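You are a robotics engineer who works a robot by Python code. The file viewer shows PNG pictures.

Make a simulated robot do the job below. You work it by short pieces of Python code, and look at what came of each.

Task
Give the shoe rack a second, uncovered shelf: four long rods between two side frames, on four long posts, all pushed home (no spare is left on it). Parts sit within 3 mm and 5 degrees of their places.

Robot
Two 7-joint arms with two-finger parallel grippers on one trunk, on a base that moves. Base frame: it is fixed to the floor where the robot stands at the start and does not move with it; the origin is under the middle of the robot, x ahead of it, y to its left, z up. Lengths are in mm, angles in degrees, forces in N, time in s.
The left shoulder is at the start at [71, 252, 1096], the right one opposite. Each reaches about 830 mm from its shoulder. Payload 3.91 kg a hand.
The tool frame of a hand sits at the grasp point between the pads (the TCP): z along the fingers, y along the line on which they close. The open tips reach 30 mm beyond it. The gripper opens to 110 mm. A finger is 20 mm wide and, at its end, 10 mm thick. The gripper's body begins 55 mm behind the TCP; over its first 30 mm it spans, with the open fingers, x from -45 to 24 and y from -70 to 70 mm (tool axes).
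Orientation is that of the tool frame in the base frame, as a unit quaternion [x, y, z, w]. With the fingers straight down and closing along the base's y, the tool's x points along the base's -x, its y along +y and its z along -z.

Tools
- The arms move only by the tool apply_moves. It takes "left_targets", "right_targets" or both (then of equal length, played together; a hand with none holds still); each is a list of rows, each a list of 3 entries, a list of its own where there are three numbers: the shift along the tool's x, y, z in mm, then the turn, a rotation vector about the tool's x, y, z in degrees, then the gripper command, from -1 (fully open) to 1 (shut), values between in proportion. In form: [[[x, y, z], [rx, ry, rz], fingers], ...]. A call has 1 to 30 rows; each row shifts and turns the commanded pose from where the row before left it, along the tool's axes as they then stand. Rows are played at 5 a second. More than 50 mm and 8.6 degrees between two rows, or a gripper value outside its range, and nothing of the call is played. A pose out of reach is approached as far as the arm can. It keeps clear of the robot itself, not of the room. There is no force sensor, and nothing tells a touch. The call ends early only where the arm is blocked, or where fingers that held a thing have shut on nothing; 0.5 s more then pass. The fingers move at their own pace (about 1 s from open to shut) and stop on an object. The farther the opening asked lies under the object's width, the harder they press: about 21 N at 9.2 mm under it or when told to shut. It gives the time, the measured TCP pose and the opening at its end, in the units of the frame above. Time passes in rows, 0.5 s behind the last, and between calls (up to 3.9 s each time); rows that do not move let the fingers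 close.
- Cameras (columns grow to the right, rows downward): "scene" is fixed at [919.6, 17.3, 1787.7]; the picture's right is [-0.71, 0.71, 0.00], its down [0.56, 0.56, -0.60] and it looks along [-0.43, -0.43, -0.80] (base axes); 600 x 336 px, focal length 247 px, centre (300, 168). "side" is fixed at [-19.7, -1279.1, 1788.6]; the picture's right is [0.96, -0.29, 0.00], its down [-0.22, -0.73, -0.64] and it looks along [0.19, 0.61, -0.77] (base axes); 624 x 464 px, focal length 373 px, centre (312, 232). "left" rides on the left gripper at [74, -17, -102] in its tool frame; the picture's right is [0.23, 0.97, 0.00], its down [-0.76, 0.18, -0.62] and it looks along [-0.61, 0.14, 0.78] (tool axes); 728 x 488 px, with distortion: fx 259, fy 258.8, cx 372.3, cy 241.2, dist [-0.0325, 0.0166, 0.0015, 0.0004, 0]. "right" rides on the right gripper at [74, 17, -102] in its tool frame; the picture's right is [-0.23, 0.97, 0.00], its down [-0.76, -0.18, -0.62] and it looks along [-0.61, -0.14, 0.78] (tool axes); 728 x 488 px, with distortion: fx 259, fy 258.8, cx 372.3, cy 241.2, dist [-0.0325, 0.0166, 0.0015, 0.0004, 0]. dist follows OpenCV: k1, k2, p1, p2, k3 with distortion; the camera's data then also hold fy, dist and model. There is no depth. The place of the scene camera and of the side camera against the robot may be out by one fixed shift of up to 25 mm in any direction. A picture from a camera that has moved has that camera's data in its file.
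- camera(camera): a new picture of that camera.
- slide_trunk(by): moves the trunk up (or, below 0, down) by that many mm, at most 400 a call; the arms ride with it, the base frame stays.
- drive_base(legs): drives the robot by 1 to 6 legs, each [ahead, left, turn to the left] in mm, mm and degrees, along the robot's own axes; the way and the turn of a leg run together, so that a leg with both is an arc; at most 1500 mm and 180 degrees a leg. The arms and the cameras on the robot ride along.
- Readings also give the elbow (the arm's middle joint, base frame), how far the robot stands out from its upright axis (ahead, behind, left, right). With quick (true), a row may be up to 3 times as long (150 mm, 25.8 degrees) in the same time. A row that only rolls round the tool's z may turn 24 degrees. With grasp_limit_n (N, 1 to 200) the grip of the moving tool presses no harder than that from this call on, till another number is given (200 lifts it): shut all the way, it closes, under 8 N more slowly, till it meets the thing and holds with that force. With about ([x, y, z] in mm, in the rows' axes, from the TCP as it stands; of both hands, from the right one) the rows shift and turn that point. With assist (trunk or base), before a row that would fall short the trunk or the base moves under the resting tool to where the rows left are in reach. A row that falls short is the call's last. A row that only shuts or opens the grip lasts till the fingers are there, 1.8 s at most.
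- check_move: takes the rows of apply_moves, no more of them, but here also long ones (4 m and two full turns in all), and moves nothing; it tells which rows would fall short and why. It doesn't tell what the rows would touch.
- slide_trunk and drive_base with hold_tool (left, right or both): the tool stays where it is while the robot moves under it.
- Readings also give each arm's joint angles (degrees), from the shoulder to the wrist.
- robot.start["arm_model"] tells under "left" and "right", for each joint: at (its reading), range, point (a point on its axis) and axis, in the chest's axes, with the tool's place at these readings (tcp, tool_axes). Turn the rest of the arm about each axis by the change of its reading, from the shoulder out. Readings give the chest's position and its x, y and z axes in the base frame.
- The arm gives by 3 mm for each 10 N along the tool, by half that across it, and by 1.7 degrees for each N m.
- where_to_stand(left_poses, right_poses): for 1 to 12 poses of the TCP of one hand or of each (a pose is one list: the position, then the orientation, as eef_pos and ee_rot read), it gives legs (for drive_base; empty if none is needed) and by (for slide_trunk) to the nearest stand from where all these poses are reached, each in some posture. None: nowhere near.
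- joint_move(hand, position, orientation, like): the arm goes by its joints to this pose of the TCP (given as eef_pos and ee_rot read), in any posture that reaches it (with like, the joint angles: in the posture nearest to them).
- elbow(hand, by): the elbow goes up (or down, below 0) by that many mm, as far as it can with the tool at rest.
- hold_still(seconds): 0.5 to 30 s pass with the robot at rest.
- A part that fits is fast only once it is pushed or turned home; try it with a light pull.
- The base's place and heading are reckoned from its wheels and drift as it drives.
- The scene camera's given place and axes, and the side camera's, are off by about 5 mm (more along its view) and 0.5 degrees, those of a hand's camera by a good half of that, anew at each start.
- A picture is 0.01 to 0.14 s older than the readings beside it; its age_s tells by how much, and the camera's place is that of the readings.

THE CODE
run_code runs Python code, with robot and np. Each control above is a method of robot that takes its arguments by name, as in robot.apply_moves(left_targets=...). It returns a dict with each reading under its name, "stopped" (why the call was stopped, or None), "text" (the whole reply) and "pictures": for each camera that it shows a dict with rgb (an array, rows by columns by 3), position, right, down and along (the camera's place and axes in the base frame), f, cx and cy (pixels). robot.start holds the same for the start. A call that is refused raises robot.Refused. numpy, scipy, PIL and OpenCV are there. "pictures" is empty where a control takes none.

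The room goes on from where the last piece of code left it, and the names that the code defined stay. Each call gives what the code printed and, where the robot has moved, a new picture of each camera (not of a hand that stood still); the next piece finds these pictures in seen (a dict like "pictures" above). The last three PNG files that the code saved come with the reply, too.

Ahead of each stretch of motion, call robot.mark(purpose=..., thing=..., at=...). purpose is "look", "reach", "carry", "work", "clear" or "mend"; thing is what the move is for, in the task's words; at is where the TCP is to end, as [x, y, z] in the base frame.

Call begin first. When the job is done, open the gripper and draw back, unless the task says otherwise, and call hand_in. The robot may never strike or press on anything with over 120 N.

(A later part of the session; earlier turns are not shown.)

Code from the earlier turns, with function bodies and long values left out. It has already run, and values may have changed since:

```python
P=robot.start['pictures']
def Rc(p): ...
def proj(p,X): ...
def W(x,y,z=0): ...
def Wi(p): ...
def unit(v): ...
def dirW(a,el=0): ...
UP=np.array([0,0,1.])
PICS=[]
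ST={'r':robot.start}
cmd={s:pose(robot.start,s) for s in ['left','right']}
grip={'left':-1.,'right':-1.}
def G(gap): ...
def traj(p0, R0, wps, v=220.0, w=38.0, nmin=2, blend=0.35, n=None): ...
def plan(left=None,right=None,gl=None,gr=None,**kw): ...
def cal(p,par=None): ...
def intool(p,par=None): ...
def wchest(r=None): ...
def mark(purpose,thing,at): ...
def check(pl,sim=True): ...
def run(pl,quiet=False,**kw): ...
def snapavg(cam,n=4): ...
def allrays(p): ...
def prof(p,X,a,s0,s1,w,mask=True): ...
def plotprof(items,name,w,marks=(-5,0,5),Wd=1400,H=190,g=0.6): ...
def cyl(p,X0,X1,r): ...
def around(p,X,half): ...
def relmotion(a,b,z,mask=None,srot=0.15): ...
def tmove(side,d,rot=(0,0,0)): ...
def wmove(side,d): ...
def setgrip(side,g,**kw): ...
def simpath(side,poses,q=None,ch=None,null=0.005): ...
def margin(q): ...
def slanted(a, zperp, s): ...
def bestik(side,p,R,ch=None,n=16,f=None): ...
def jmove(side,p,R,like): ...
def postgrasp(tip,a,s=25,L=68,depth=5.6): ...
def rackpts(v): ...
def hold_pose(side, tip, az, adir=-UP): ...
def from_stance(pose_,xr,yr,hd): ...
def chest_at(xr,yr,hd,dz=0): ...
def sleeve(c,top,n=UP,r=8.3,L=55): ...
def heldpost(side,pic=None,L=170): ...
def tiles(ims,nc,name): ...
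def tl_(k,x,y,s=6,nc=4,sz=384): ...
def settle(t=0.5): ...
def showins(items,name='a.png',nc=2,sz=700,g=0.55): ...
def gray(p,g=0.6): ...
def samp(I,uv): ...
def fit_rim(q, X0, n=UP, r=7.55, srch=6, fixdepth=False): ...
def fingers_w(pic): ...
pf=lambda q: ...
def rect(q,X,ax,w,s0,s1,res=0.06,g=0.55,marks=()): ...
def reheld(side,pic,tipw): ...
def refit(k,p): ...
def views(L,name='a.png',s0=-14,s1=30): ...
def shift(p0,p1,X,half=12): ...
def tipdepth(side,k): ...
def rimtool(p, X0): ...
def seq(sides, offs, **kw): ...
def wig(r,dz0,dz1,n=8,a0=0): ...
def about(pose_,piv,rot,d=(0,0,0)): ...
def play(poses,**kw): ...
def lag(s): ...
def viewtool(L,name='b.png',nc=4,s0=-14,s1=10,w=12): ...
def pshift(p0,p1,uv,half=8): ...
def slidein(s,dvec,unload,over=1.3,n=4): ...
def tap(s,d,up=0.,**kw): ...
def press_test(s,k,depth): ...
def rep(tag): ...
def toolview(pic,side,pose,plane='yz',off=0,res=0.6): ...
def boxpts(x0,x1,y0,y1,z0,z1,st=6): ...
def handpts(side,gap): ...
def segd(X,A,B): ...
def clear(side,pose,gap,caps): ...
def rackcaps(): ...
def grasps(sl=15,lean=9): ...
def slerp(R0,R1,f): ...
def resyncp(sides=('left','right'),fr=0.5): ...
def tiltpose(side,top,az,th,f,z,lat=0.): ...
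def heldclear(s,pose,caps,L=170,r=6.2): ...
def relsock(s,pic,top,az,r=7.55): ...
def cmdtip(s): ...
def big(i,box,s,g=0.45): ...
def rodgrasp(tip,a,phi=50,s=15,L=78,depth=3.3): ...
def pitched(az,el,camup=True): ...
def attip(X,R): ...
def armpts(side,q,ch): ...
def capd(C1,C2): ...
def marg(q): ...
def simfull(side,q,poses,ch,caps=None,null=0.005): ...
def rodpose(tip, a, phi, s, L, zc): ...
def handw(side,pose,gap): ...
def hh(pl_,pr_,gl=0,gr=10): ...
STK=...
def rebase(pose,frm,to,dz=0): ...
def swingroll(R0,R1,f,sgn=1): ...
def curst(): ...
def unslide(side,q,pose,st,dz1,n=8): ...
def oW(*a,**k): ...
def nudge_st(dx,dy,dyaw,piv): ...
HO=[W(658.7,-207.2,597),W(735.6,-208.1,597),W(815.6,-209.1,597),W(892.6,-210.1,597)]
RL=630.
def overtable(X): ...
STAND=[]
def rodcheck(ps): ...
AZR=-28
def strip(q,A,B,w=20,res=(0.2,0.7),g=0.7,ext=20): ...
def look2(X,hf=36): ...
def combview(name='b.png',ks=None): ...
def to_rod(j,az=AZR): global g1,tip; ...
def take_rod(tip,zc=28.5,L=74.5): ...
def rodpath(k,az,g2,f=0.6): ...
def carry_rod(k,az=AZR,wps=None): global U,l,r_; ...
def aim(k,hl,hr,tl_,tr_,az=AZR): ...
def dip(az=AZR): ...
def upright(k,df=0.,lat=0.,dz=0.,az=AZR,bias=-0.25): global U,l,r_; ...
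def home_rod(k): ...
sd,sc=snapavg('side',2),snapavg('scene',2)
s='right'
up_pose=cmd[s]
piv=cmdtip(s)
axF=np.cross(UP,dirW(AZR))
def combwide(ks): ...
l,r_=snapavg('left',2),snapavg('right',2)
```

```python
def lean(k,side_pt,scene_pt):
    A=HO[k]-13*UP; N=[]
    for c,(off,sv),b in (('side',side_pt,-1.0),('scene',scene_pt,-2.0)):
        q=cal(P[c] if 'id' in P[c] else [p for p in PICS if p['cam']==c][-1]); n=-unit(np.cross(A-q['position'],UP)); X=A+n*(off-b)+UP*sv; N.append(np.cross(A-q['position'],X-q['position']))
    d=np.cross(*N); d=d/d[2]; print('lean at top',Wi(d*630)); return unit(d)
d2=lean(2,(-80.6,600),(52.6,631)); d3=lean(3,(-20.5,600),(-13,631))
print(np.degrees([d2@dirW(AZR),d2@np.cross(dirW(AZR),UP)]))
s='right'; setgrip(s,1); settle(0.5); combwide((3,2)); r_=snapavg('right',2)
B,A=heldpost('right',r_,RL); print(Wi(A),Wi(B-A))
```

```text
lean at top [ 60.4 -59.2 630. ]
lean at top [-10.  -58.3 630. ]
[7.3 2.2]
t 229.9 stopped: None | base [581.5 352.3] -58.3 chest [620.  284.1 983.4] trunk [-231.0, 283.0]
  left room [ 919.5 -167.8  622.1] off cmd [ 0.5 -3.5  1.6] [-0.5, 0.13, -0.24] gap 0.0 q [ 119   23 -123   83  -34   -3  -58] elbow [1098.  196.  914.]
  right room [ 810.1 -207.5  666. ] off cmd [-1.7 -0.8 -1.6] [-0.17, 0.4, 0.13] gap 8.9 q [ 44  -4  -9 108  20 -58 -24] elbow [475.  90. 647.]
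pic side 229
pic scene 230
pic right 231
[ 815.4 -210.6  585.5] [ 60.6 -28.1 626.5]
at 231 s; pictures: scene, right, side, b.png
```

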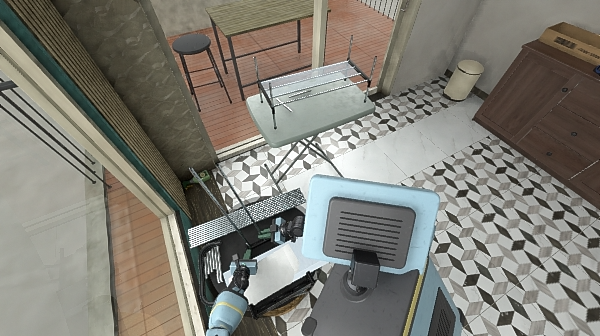

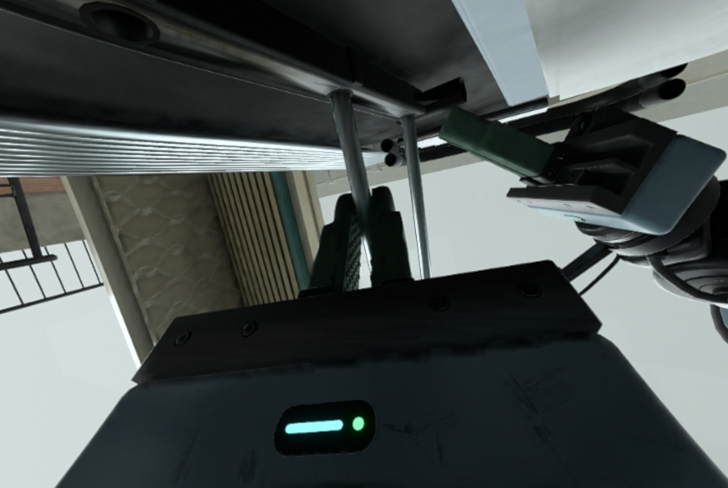

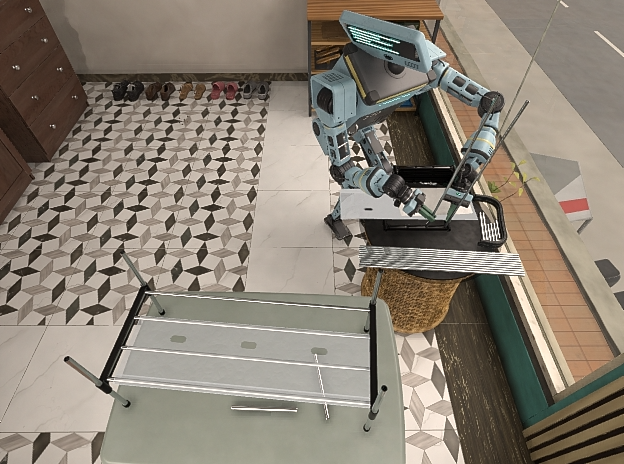

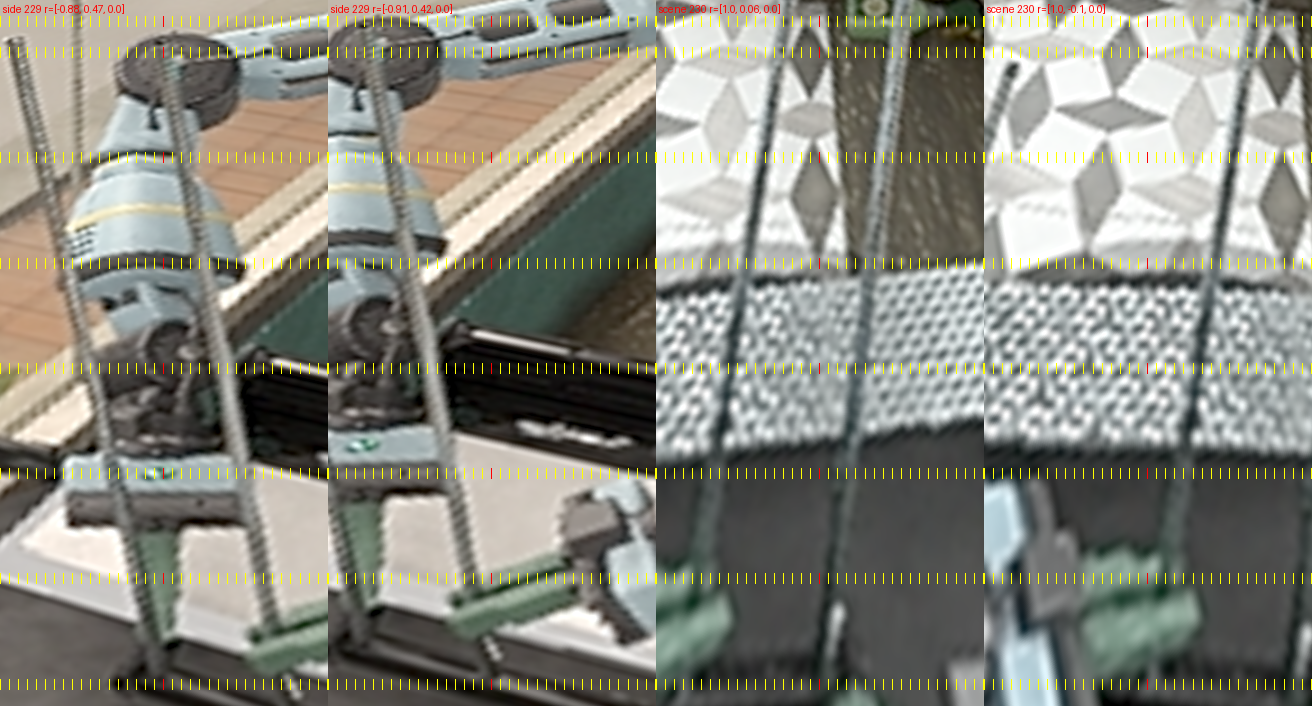

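```python
d2=lean(2,(-65,610),(54,631)); d3=lean(3,(-81.5,612),(45.5,631))
def rot_to(d,t): ax=np.cross(d,t); return unit(ax)*np.degrees(np.arcsin(np.linalg.norm(ax)))
s='right'; c0=cmd[s]; piv=cmdtip(s)+6*UP; rt=rot_to(d2,UP); print(rt,np.linalg.norm(rt))
ps=[about(c0,piv,rt*f,-dz*UP) for f,dz in ((0.25,0),(0.65,0),(1,0.5),(1,2.0))]
print([overtable(handw(s,x,10)) for x in ps]); lag0=lag(s)
play({s:ps}); settle(0.8); print(lag(s)-lag0)
combwide((3,2)); l,r_=snapavg('left',2),snapavg('right',2)
tiles([big(r_['id'],(300,30,560,200),2.9,0.5),big(l['id'],(300,30,560,200),2.9,0.5)],2,'a.png')
```

```text
lean at top [ 58.6 -30.  630. ]
lean at top [ 61.7 -54.8 630. ]
[-4.2 -4.3  0. ] 5.966188197086697
[616, 610, 604, 602]
t 231.6 stopped: None | base [581.5 352.3] -58.3 chest [619.7 284.2 983.5] trunk [-231.0, 283.0]
  left room [ 919.4 -167.6  622.2] off cmd [ 0.4 -3.3  1.7] [-0.48, 0.13, -0.27] gap 0.0 q [ 119   23 -123   83  -34   -3  -58] elbow [1098.  196.  914.]
  right room [ 802.8 -203.7  664.4] off cmd [-2.1 -0.5  0. ] [-0.22, -0.06, 0.01] gap 8.9 q [ 41  -2  -9 109  26 -49 -27] elbow [457. 103. 643.]
1.9257993180920039
pic side 232
pic scene 233
pic left 234
pic right 235
at 232 s; pictures: scene, right, side, b.png, a.png
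```

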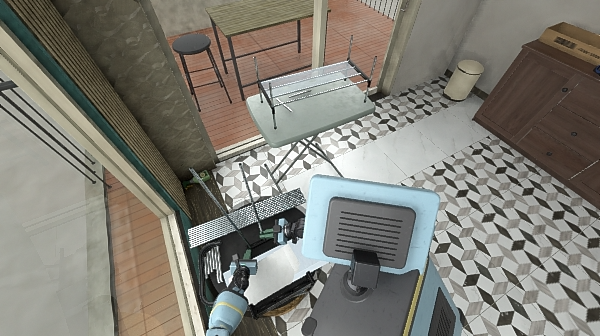

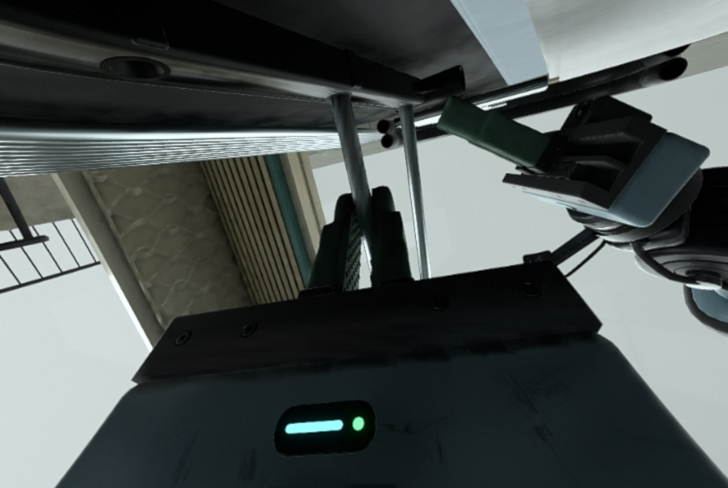

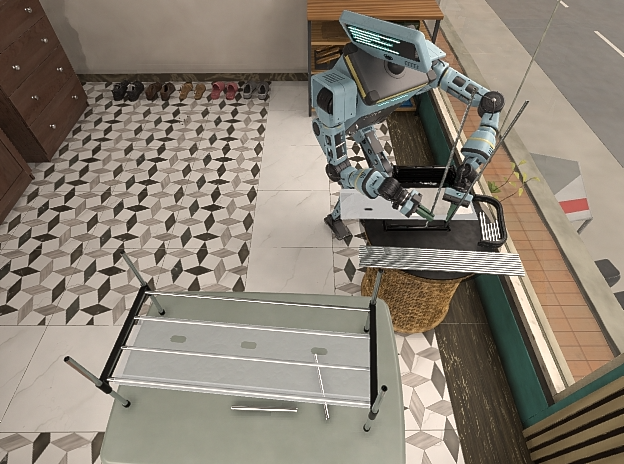

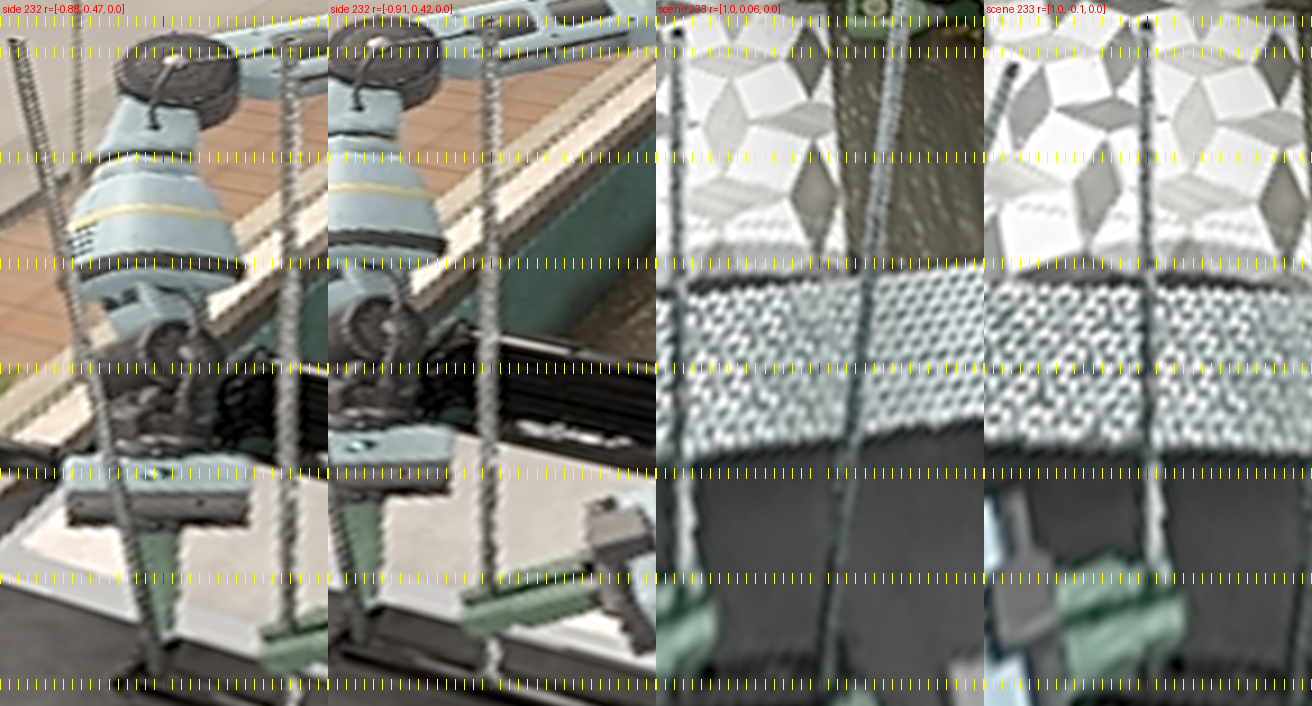

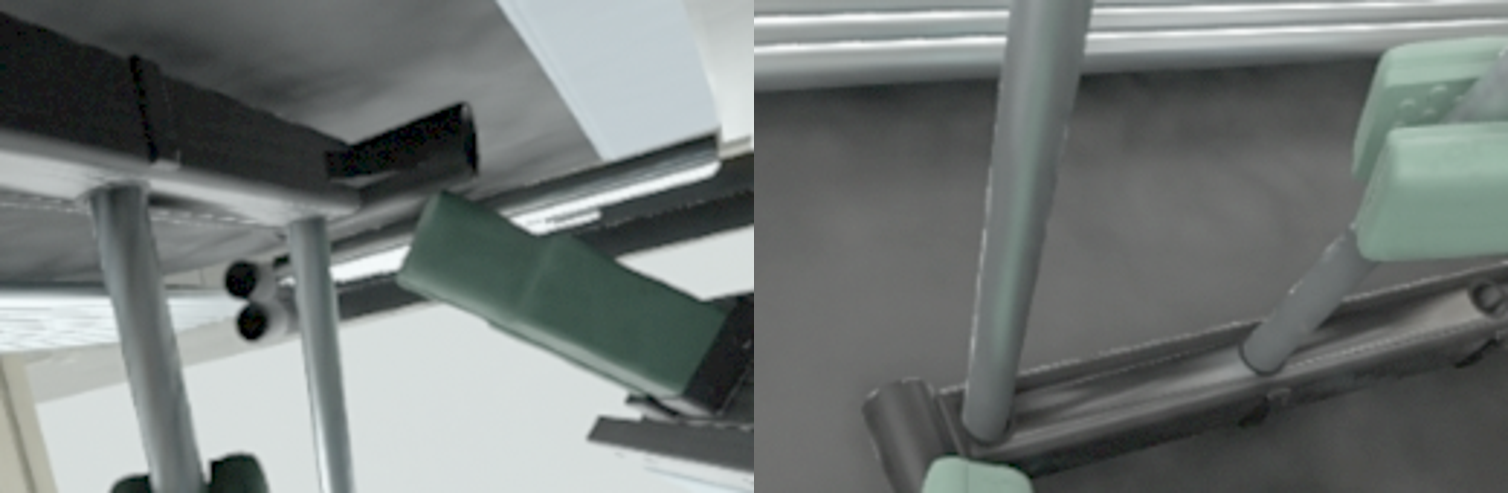

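```python
d3=lean(3,(-81.5,610),(45.5,631)); pv3=HO[3]-6*UP
Rl=pitched(-115,-17); plumbL=(HO[3]+195*UP-Rl@np.array([0,0,12.]),Rl); rtL=rot_to(UP,d3); leanL=about(plumbL,pv3,rtL,0.4*UP)
cmd['left']=(cmd['left'][0]+W(0,-1,0),cmd['left'][1])
wl=[wmove('left',W(8,10,30)),(leanL[0]-leanL[1][:,2]*32,leanL[1]),leanL]
pl=plan(left=wl,gl=lambda f: 1 if f<0.2 else G(34),v=150); ok=check(pl,True)
RODS=[(pv3,pv3+624*d3,5),(HO[2],HO[2]+617*UP,5)]
print([clear('left',x,34,RODS) for x in pl['left'][0]],[hh(x,cmd['right'],34) for x in pl['left'][0]])
q,info=simfull('left',np.array(ST['r']['left_joint angles']),pl['left'][0]+traj(*leanL,[plumbL],n=4),wchest(),STK); print(np.round(q),info)
```

```text
lean at top [ 61.8 -55.1 630. ]
   sim left 3 [ 928. -170.  714.] q [ 128.   29. -121.   93.  -31.   -4.  -55.] err 0.0 elbow [1121.  219.  960.]
   sim left 6 [ 930. -188.  795.] q [ 130.   32. -113.   95.  -29.   -3.  -52.] err 0.0 elbow [1130.  233.  972.]
   sim left 8 [ 916. -218.  795.] q [ 127.   27. -110.   89.  -29.   -2.  -52.] err 0.0 elbow [1114.  209.  961.]
check: 9 rows; every row is in reach
[[np.float64(28.2), np.float64(78.1)], [np.float64(33.4), np.float64(86.8)], [np.float64(29.4), np.float64(89.6)], [np.float64(25.5), np.float64(90.3)], [np.float64(21.9), np.float64(88.2)], [np.float64(18.6), np.float64(85.9)], [np.float64(15.8), np.float64(83.5)], [np.float64(12.0), np.float64(65.4)], [np.float64(12.0), np.float64(52.1)]] [61, 60, 59, 67, 82, 103, 125, 125, 123]
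[ 130.   28. -115.   96.  -31.  -12.  -55.] {'m': 21, 'e': np.float64(0.1), 'c': 38, 's6': 2, 'dq': 4}
at 232 s; pictures: scene, side
```

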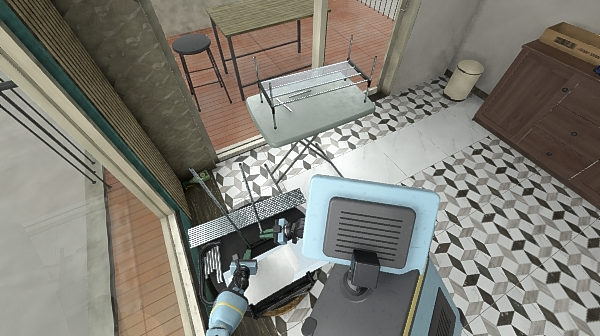

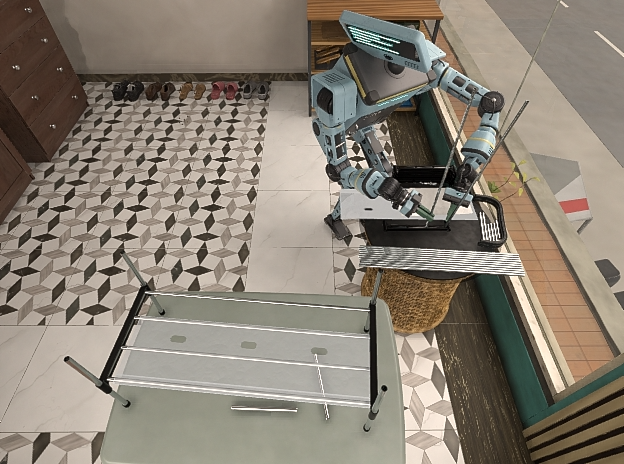

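```python
mark('mend','long rod',leanL[0]); run(pl); settle(0.5)
l=snapavg('left',2); combwide((3,2))
dT=Rl.T@UP; A=np.array([0,0,12.])
tiles([strip(intool(l),A-50*dT,A+70*dT,w=22,res=(0.1,0.25))],1,'a.png')
```

```text
t 235.4 stopped: None | base [581.5 352.3] -58.3 chest [620.  284.1 983.5] trunk [-231.0, 283.0]
  left room [ 918.  -216.3  793.6] off cmd [ 1.7  1.2 -1. ] [0.04, 0.39, 0.03] gap 34.2 q [ 127   28 -110   88  -29   -2  -52] elbow [1116.  211.  960.]
  right room [ 803.1 -203.8  664.4] off cmd [-1.8 -0.6 -0. ] [-0.25, -0.01, 0.09] gap 8.9 q [ 41  -2  -9 109  26 -49 -27] elbow [459. 105. 643.]
pic left 236
pic side 237
pic scene 238
at 236 s; pictures: scene, left, side, b.png, a.png
```

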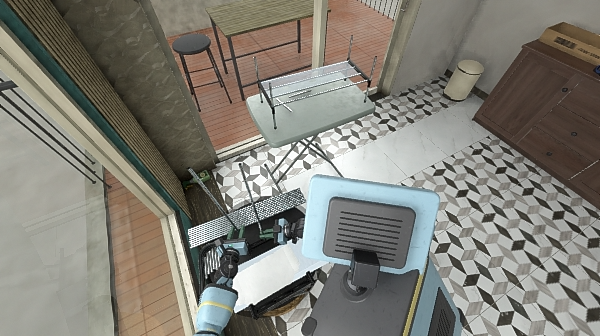

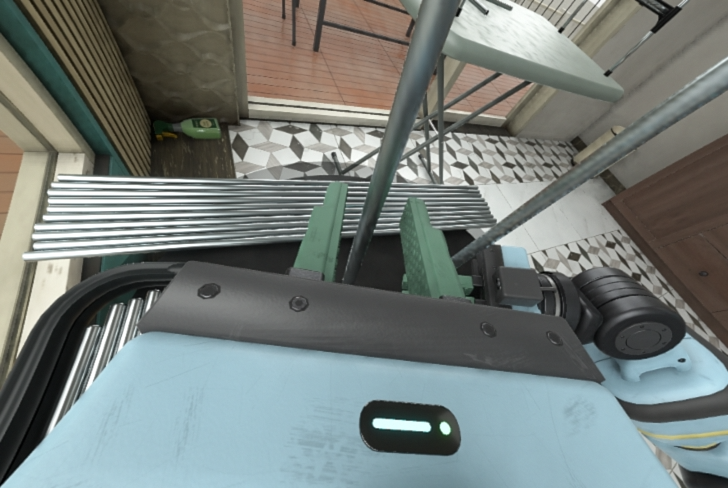

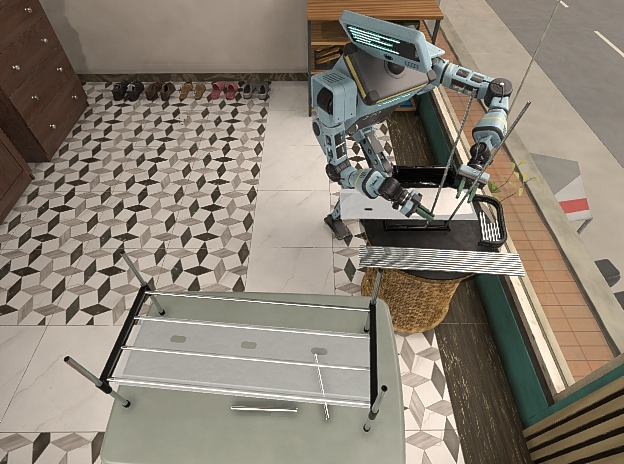

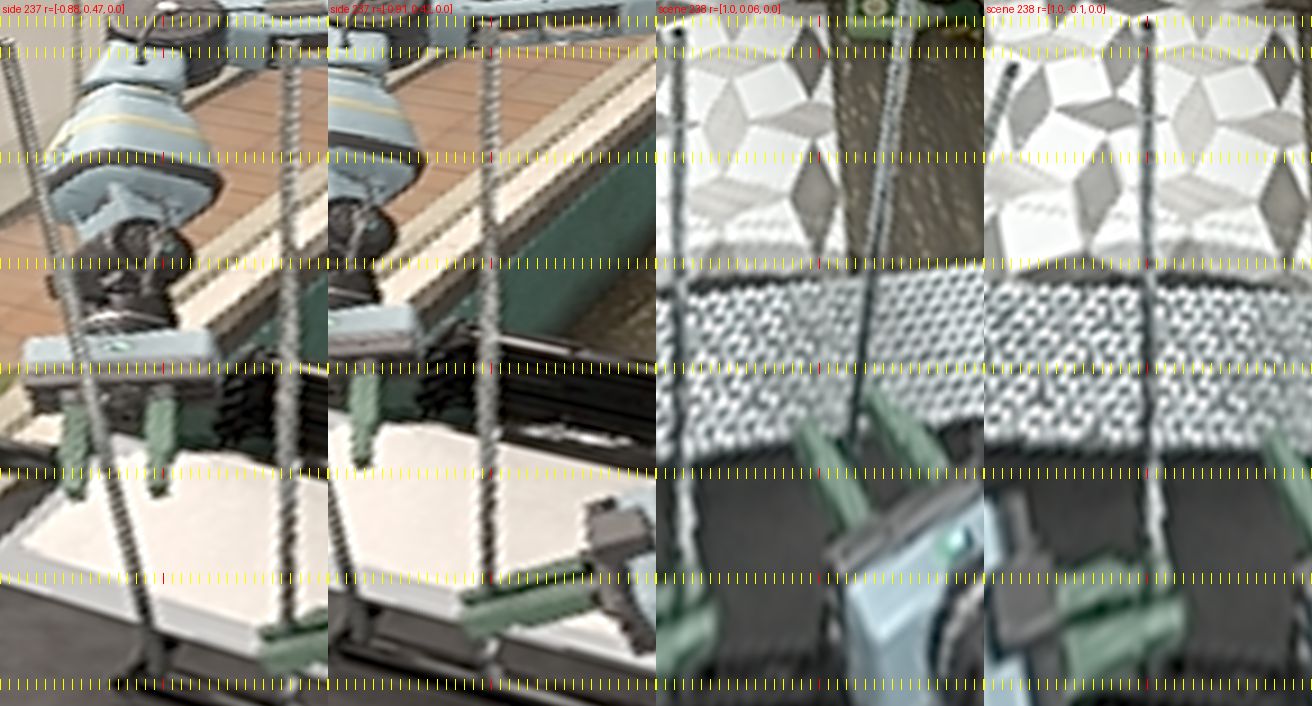

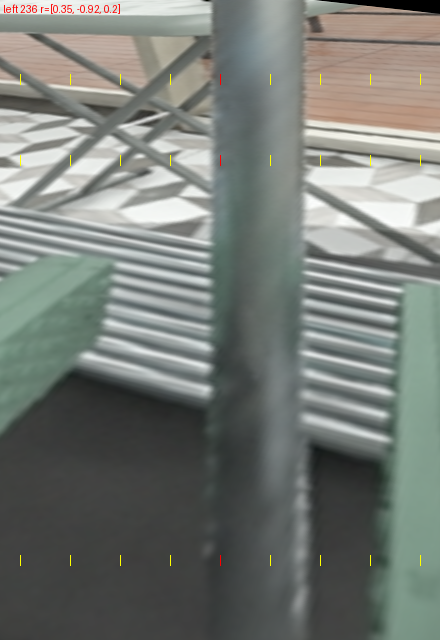

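```python
d3=lean(3,(-86.5,608),(46.5,631))
play({'left':[tmove('left',[0,-3.2,0])]},quiet=True); setgrip('left',1,grasp_limit_n=6)
c0=cmd['left']; piv=pv3+W(1.2,-1.5,0); rt=rot_to(unit(d3*630-W(1.2,-1.5,0)),UP)
play({'left':[about(c0,piv,rt*f,dz*UP) for f,dz in ((0.2,0),(0.5,0),(0.8,0.2),(1,0.4))]}); settle(0.8)
combview(ks=(3,2)); r_=snapavg('right',2)
tiles([strip(cal(p),HO[k]-13*UP,HO[k]+140*UP,w=16,res=(0.1,0.25),g=0.5) for p in (PICS[211],r_) for k in (3,2)],4,'a.png')
```

```text
lean at top [ 64.4 -60.4 630. ]
t 238.5 stopped: None | base [581.5 352.3] -58.3 chest [620.  284.1 983.5] trunk [-231.0, 283.0]
  left room [ 920.7 -218.1  793.4] off cmd [ 1.5  0.7 -0.8] [0.05, 0.3, 0.02] gap 9.4 q [ 126   28 -109   88  -30   -1  -52] elbow [1115.  212.  956.]
  right room [ 803.1 -203.8  664.5] off cmd [-1.8 -0.7  0.1] [-0.26, -0.04, 0.17] gap 8.9 q [ 41  -2  -9 109  26 -49 -27] elbow [459. 105. 643.]
t 239.8 stopped: None | base [581.5 352.3] -58.3 chest [620.1 284.  983.4] trunk [-231.0, 283.0]
  left room [ 899.4 -198.1  795.6] off cmd [ 0.5  1.8 -0.4] [-0.15, 0.24, 0.12] gap 9.5 q [ 129   28 -114   96  -31  -12  -56] elbow [1115.  211.  973.]
  right room [ 803.1 -203.8  664.3] off cmd [-1.7 -0.7 -0.1] [-0.23, -0.01, 0.18] gap 8.9 q [ 41  -2  -9 109  26 -49 -27] elbow [459. 105. 643.]
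pic side 239
pic scene 240
pic right 241
at 241 s; pictures: scene, left, side, b.png, a.png
```

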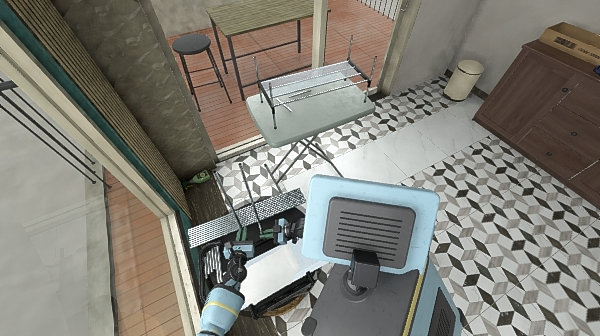

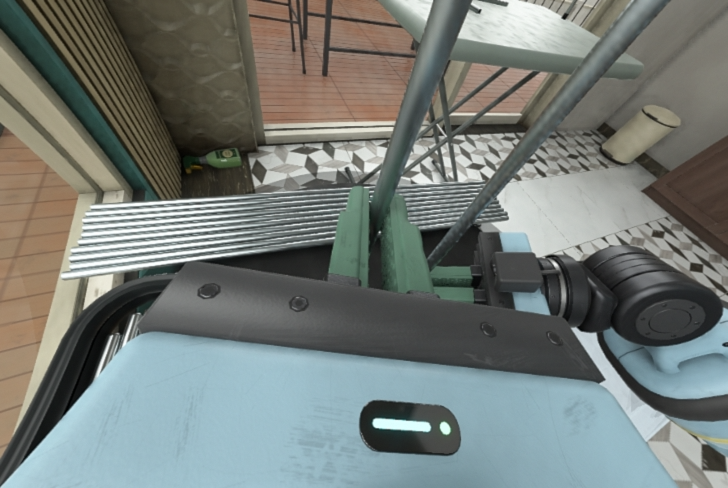

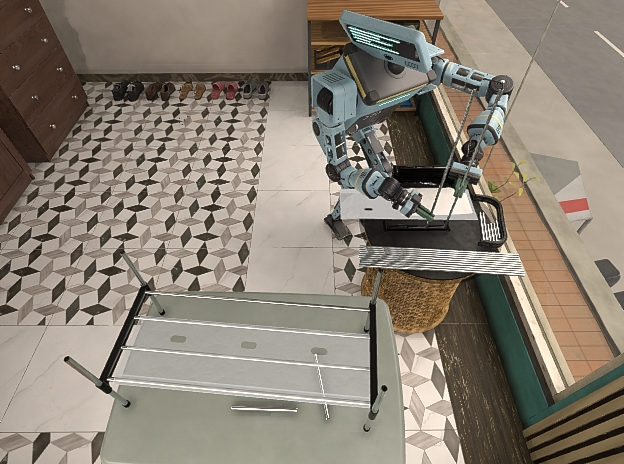

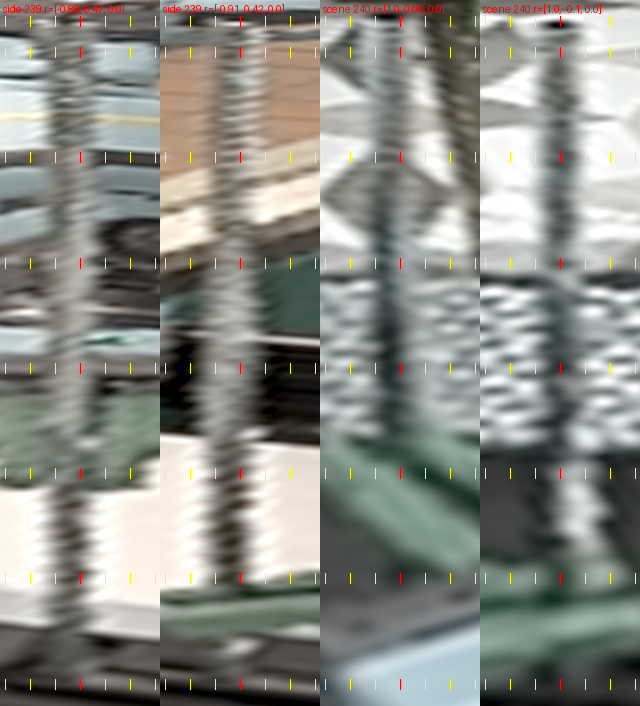

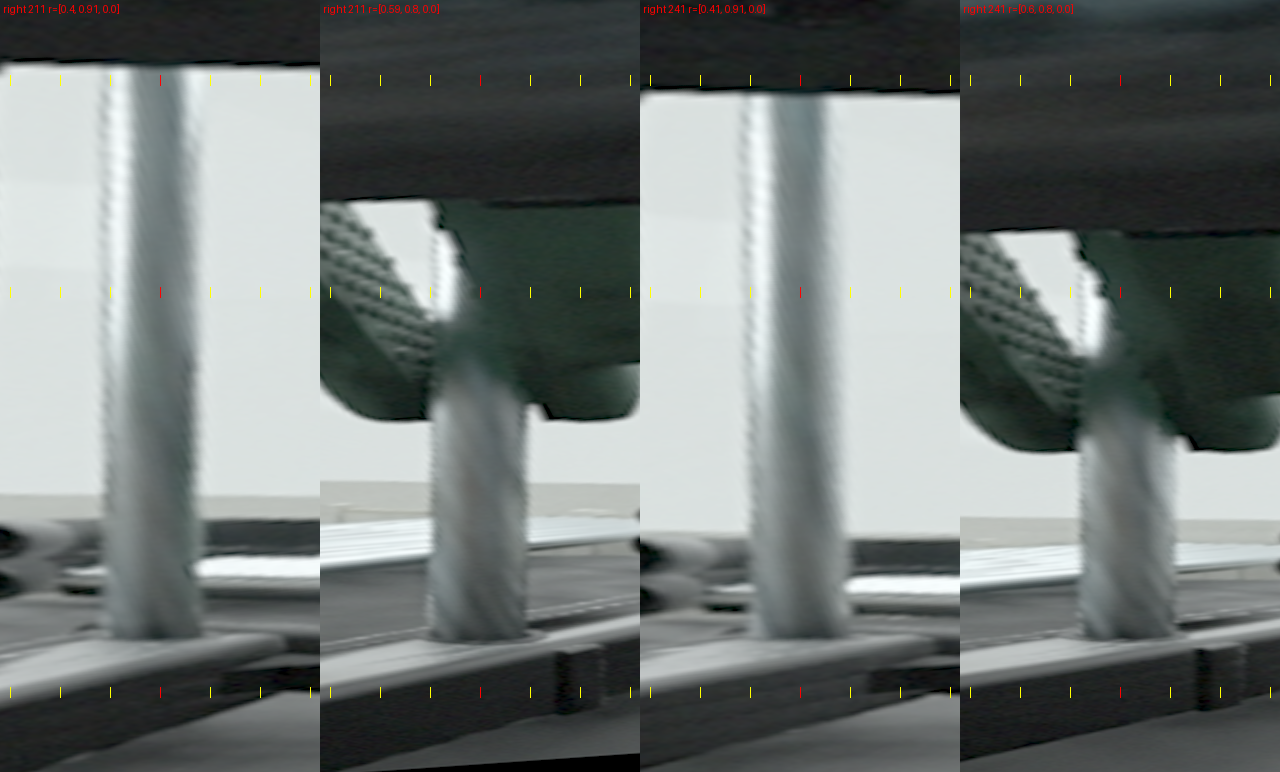

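```python
c0=cmd['left']; play({'left':[about(c0,piv,rot_to(unit(W(-1,-2.7,630)),UP))]},quiet=True,grasp_limit_n=1.5); settle(0.7)
mark('clear','long rod',c0[0]); setgrip('left',G(30)); settle(1.0)
combview(ks=(3,2)); r_=snapavg('right',2)
tiles([strip(cal(p),HO[k]-13*UP,HO[k]+140*UP,w=16,res=(0.1,0.25),g=0.5) for p in (PICS[211],r_) for k in (3,2)],4,'a.png')
```

```text
t 242.4 stopped: None | base [581.5 352.3] -58.3 chest [620.  284.  983.4] trunk [-231.0, 283.0]
  left room [ 900.1 -198.2  797.3] off cmd [1.  0.8 1.4] [0.1, 0.14, 0.04] gap 29.6 q [ 130   28 -114   96  -31  -12  -56] elbow [1119.  214.  974.]
  right room [ 803.1 -203.9  664.4] off cmd [-1.8 -0.7  0. ] [-0.28, -0.1, 0.09] gap 8.9 q [ 41  -2  -9 109  26 -49 -27] elbow [459. 105. 643.]
pic side 242
pic scene 243
pic right 244
at 244 s; pictures: scene, left, side, b.png, a.png
```

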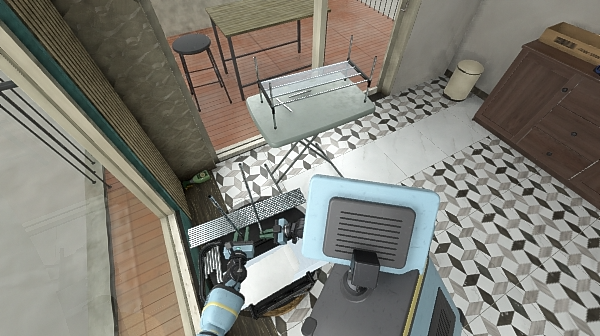

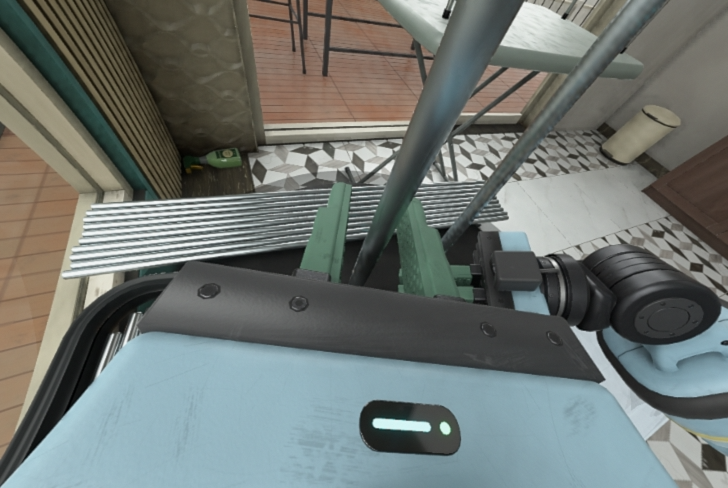

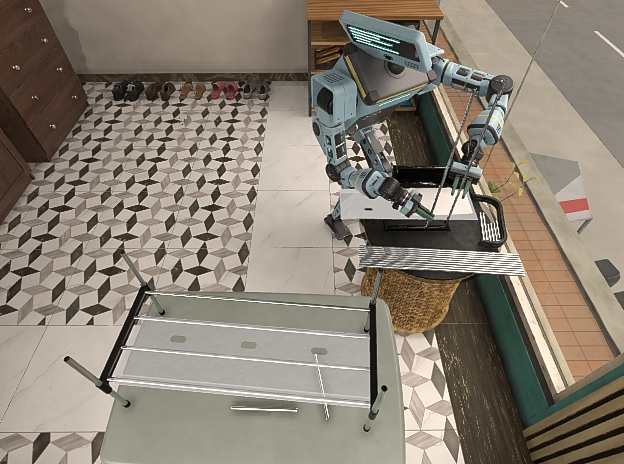

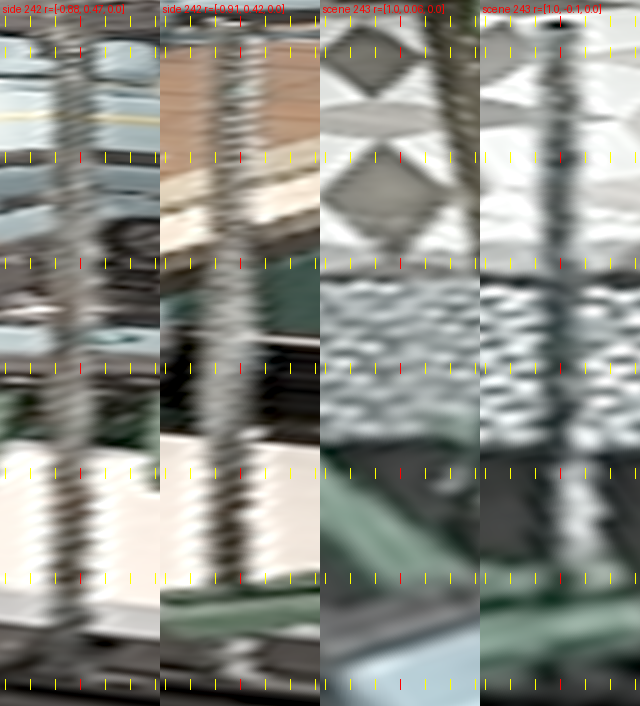

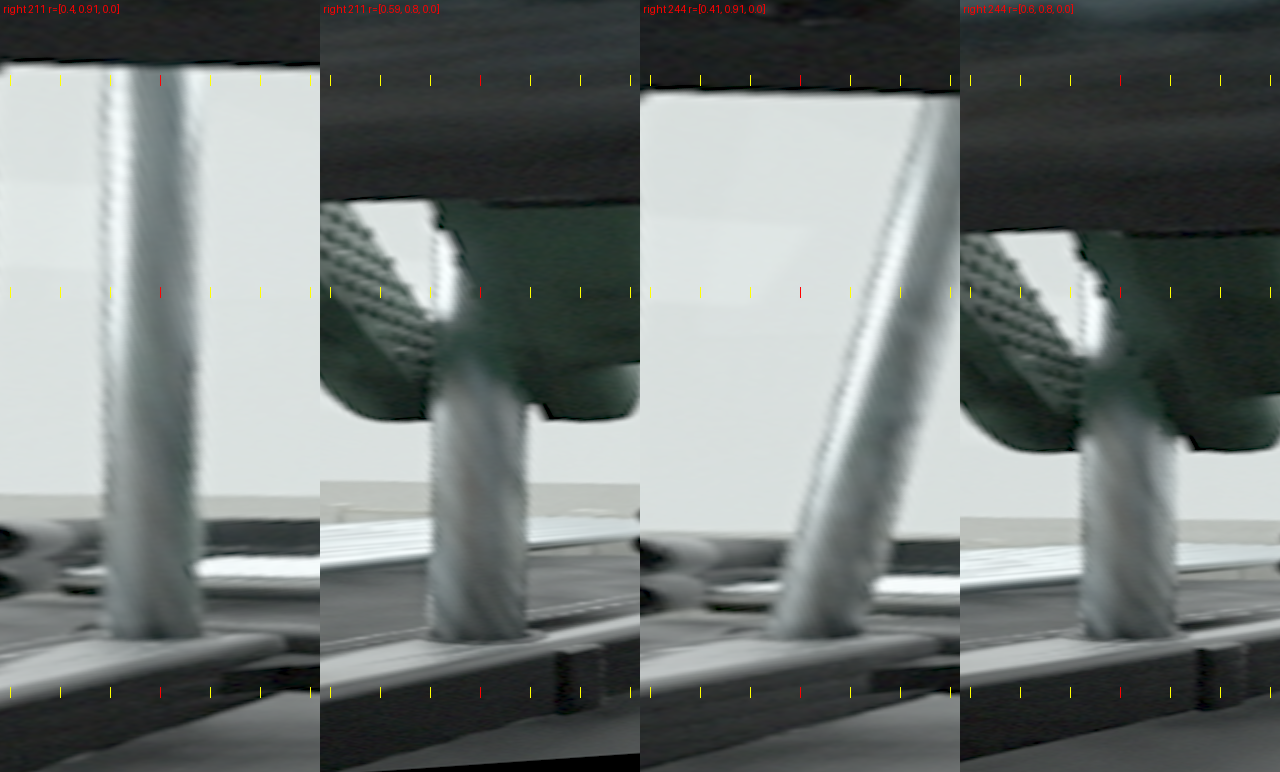

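```python
dC=unit(W(58,60,630)); RODS=[(pv3,pv3+624*unit(W(35,62,630)),5),(pv3,pv3+624*dC,5),(HO[2],HO[2]+617*UP,5),(HO[2],HO[2]+617*dC,5)]
Rg=pitched(-112,-28); edge=W(853,-211,598.3); guard=(edge-Rg@np.array([-10,0,30.]),Rg)
wl=[tmove('left',[0,0,-68]),(guard[0]-Rg[:,2]*25+25*UP,Rg),guard]
pl=plan(left=wl,gl=lambda f: G(40) if f<0.3 else 1,v=150); ok=check(pl,True); n=len(pl['left'][0])
cl=[min(clear('left',x,40 if i<n*0.6 else 10,RODS)) for i,x in enumerate(pl['left'][0])]; h2=[hh(x,cmd['right'],30) for x in pl['left'][0]]; print(np.array(cl),h2)
q,info=simfull('left',np.array(ST['r']['left_joint angles']),pl['left'][0],wchest(),STK); print(np.round(q),info,capd(armpts('left',q,wchest()),STK),clear('left',guard,0,STK))
leanR=about(cmd['right'],cmdtip('right')+6*UP,rot_to(UP,dC),2.3*UP); print(hh(guard,leanR,0,26),overtable(handw('right',leanR,10)))
combwide((3,2))
```

```text
sim left 3 [ 916. -145.  787.] q [ 133.   36. -119.  107.  -30.  -15.  -58.] err 0.0 elbow [1140.  252.  985.]
   sim left 6 [ 888. -160.  709.] q [ 128.   26. -124.  100.  -27.  -20.  -59.] err 0.0 elbow [1111.  204.  958.]
   sim left 9 [ 864. -184.  633.] q [ 119.   17. -124.   87.  -27.  -20.  -59.] err 0.0 elbow [1073.  169.  909.]
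   sim left 10 [ 861. -191.  621.] q [ 117.   16. -123.   84.  -29.  -19.  -58.] err 0.0 elbow [1066.  166.  896.]
check: 11 rows; every row is in reach
[ 7.9  7.6 11.9  9.9  3.5 -1.5 -4.2 10.1 12.9 10.2  9.8] [108, 118, 123, 109, 91, 64, 41, 23, 10, 12, 20]
[ 117.   16. -123.   84.  -29.  -19.  -58.] {'m': 21, 'e': np.float64(0.0), 'c': 36, 's6': 13, 'dq': 6} 30.647501423314424 [np.float64(201.6), np.float64(40.7)]
12 606
pic side 245
pic scene 246
at 244 s; pictures: scene, side, b.png
```

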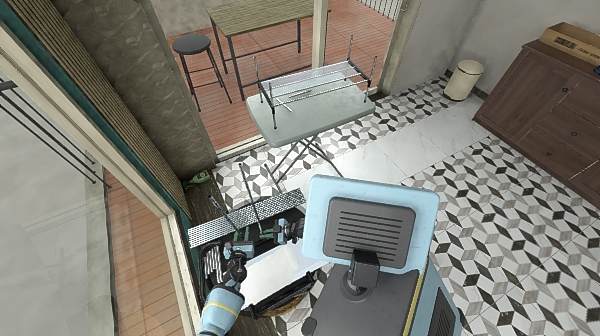

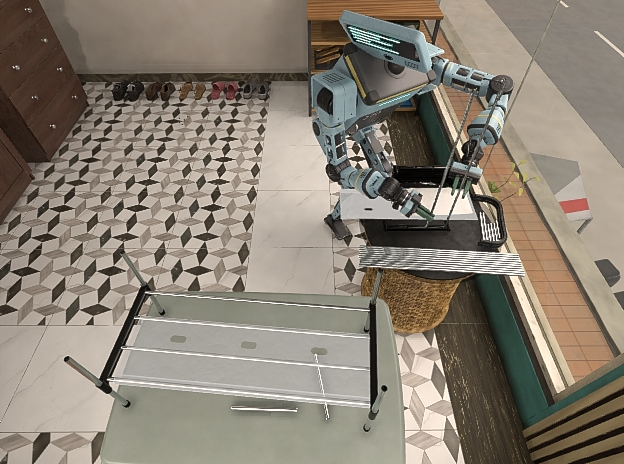

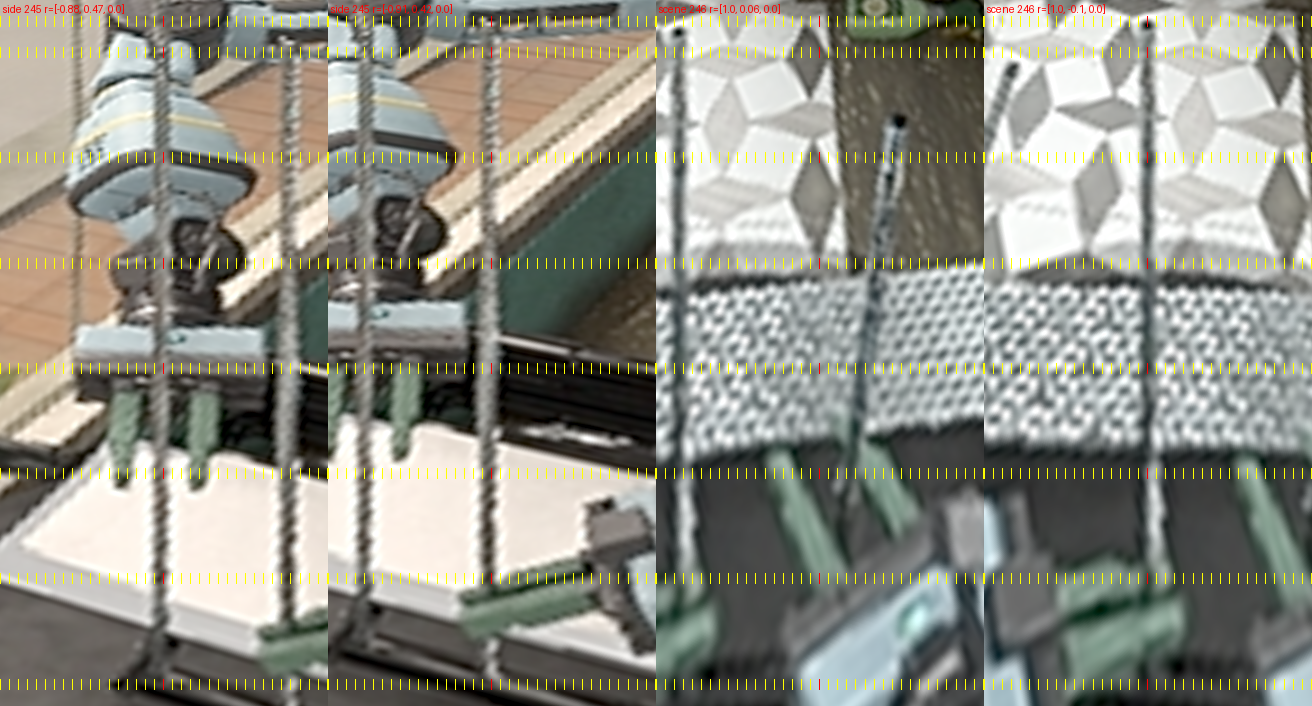

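```python
d3=lean(3,(-1.5,610),(44,535))
def lay(k,dC,dnow=UP,lift=2.0,gap=22):
    s='right'; c0=cmd[s]; piv=cmdtip(s)+7*UP; rt=rot_to(dnow,dC)
    ps=[about(c0,piv,rt*f,lift*g*UP) for f,g in ((0.15,0.8),(0.5,1),(0.85,1),(1,1))]; print([overtable(handw(s,x,10)) for x in ps],hh(cmd['left'],ps[-1],30,24))
    mark('carry','long rod',ps[-1][0]); play({s:ps},quiet=True); mark('clear','long rod',ps[-1][0]); setgrip(s,G(gap))
lay(2,unit(W(55,58,630))); settle(1.0); combwide((3,2))
```

```text
lean at top [ 36.4  67.1 630. ]
[604, 605, 605, 605] 99
t 245.2 stopped: None | base [581.5 352.3] -58.3 chest [620.1 283.8 983.4] trunk [-231.0, 283.0]
  left room [ 900.3 -198.4  797.2] off cmd [1.2 0.6 1.3] [0.13, 0.17, 0.09] gap 29.6 q [ 130   28 -114   96  -31  -12  -56] elbow [1119.  214.  974.]
  right room [ 809.9 -196.4  664.6] off cmd [-1.3  0.1 -1.8] [-0.01, 0.35, 0.12] gap 21.8 q [ 41  -4 -11 110  17 -51 -28] elbow [463. 108. 643.]
pic side 247
pic scene 248
at 247 s; pictures: scene, right, side, b.png
```

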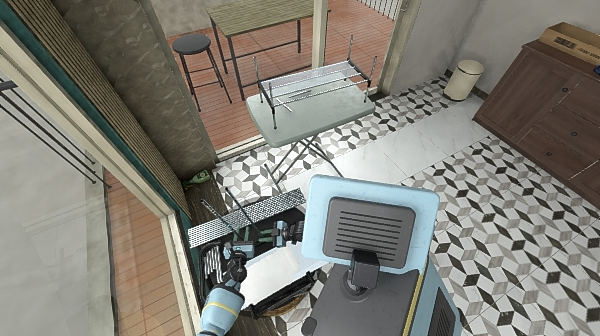

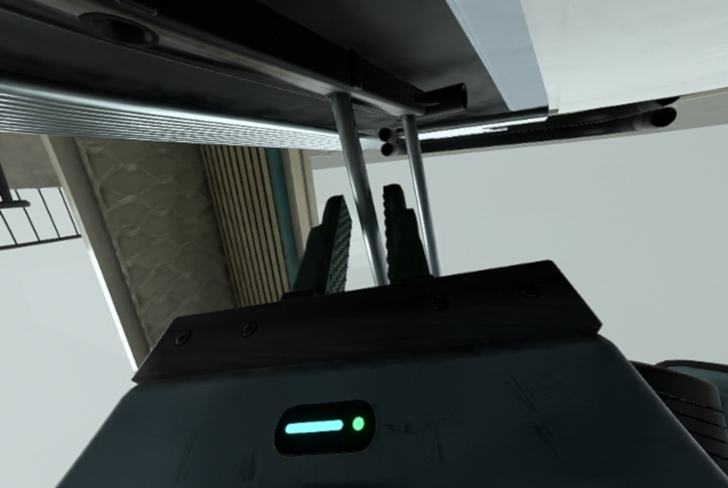

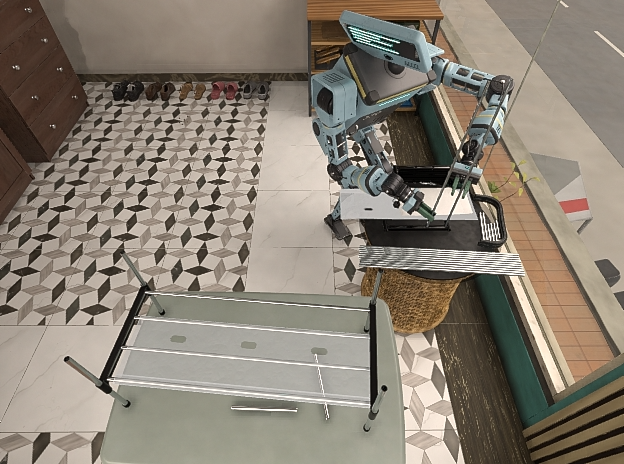

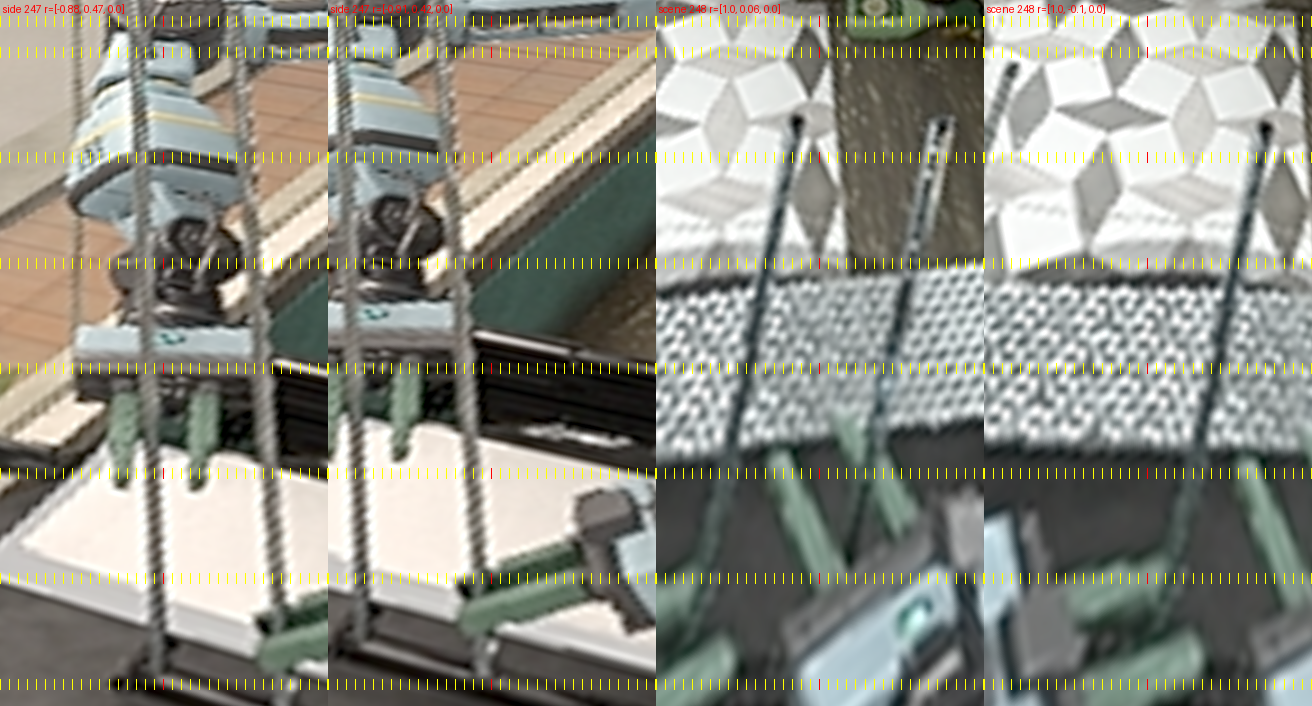

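```python
d3=lean(3,(-14.3,610),(67,531)); d2=lean(2,(-29,610),(65.5,528))
dC=unit(W(64,70,630)); STAND[:]=[(HO[k]-6*UP,HO[k]-6*UP+624*dC,5) for k in (3,2)]; RODS=STAND+[(pv3,pv3+624*d3,5)]
def camat(side,pose):
    q=dict(intool(l if side=='left' else r_)); M=pose[1]@Rc(q); q['position']=pose[0]+pose[1]@q['position']; q['right'],q['down'],q['along']=M.T; return q
for az in (-100,-106,-112):
    for xx in (850,856):
        Rg=pitched(az,-28); gd=(W(xx,-211,598.5)-Rg@np.array([-10,0,30.]),Rg); print(az,xx,clear('left',gd,0,RODS),np.round(proj(camat('left',gd),np.array(HO[:2]))).tolist(),hh(gd,tiltpose('right',HO[1],AZR,0,0,-12),0,24),hh(gd,tiltpose('right',HO[1],AZR,20,0,0),0,24))
```

```text
lean at top [ 55.8  71.3 630. ]
lean at top [ 65.1  62.9 630. ]
-100 850 [np.float64(15.1), np.float64(29.2)] [[611.0, 232.0], [527.0, 228.0]] 67 61
-100 856 [np.float64(16.3), np.float64(27.3)] [[616.0, 232.0], [534.0, 228.0]] 71 65
-106 850 [np.float64(17.2), np.float64(22.9)] [[600.0, 209.0], [522.0, 213.0]] 76 67
-106 856 [np.float64(14.6), np.float64(21.8)] [[605.0, 209.0], [529.0, 213.0]] 80 72
-112 850 [np.float64(17.0), np.float64(16.6)] [[588.0, 188.0], [516.0, 199.0]] 84 69
-112 856 [np.float64(12.7), np.float64(16.5)] [[593.0, 188.0], [522.0, 198.0]] 88 74
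at 247 s; pictures: none, as the robot has not moved
```

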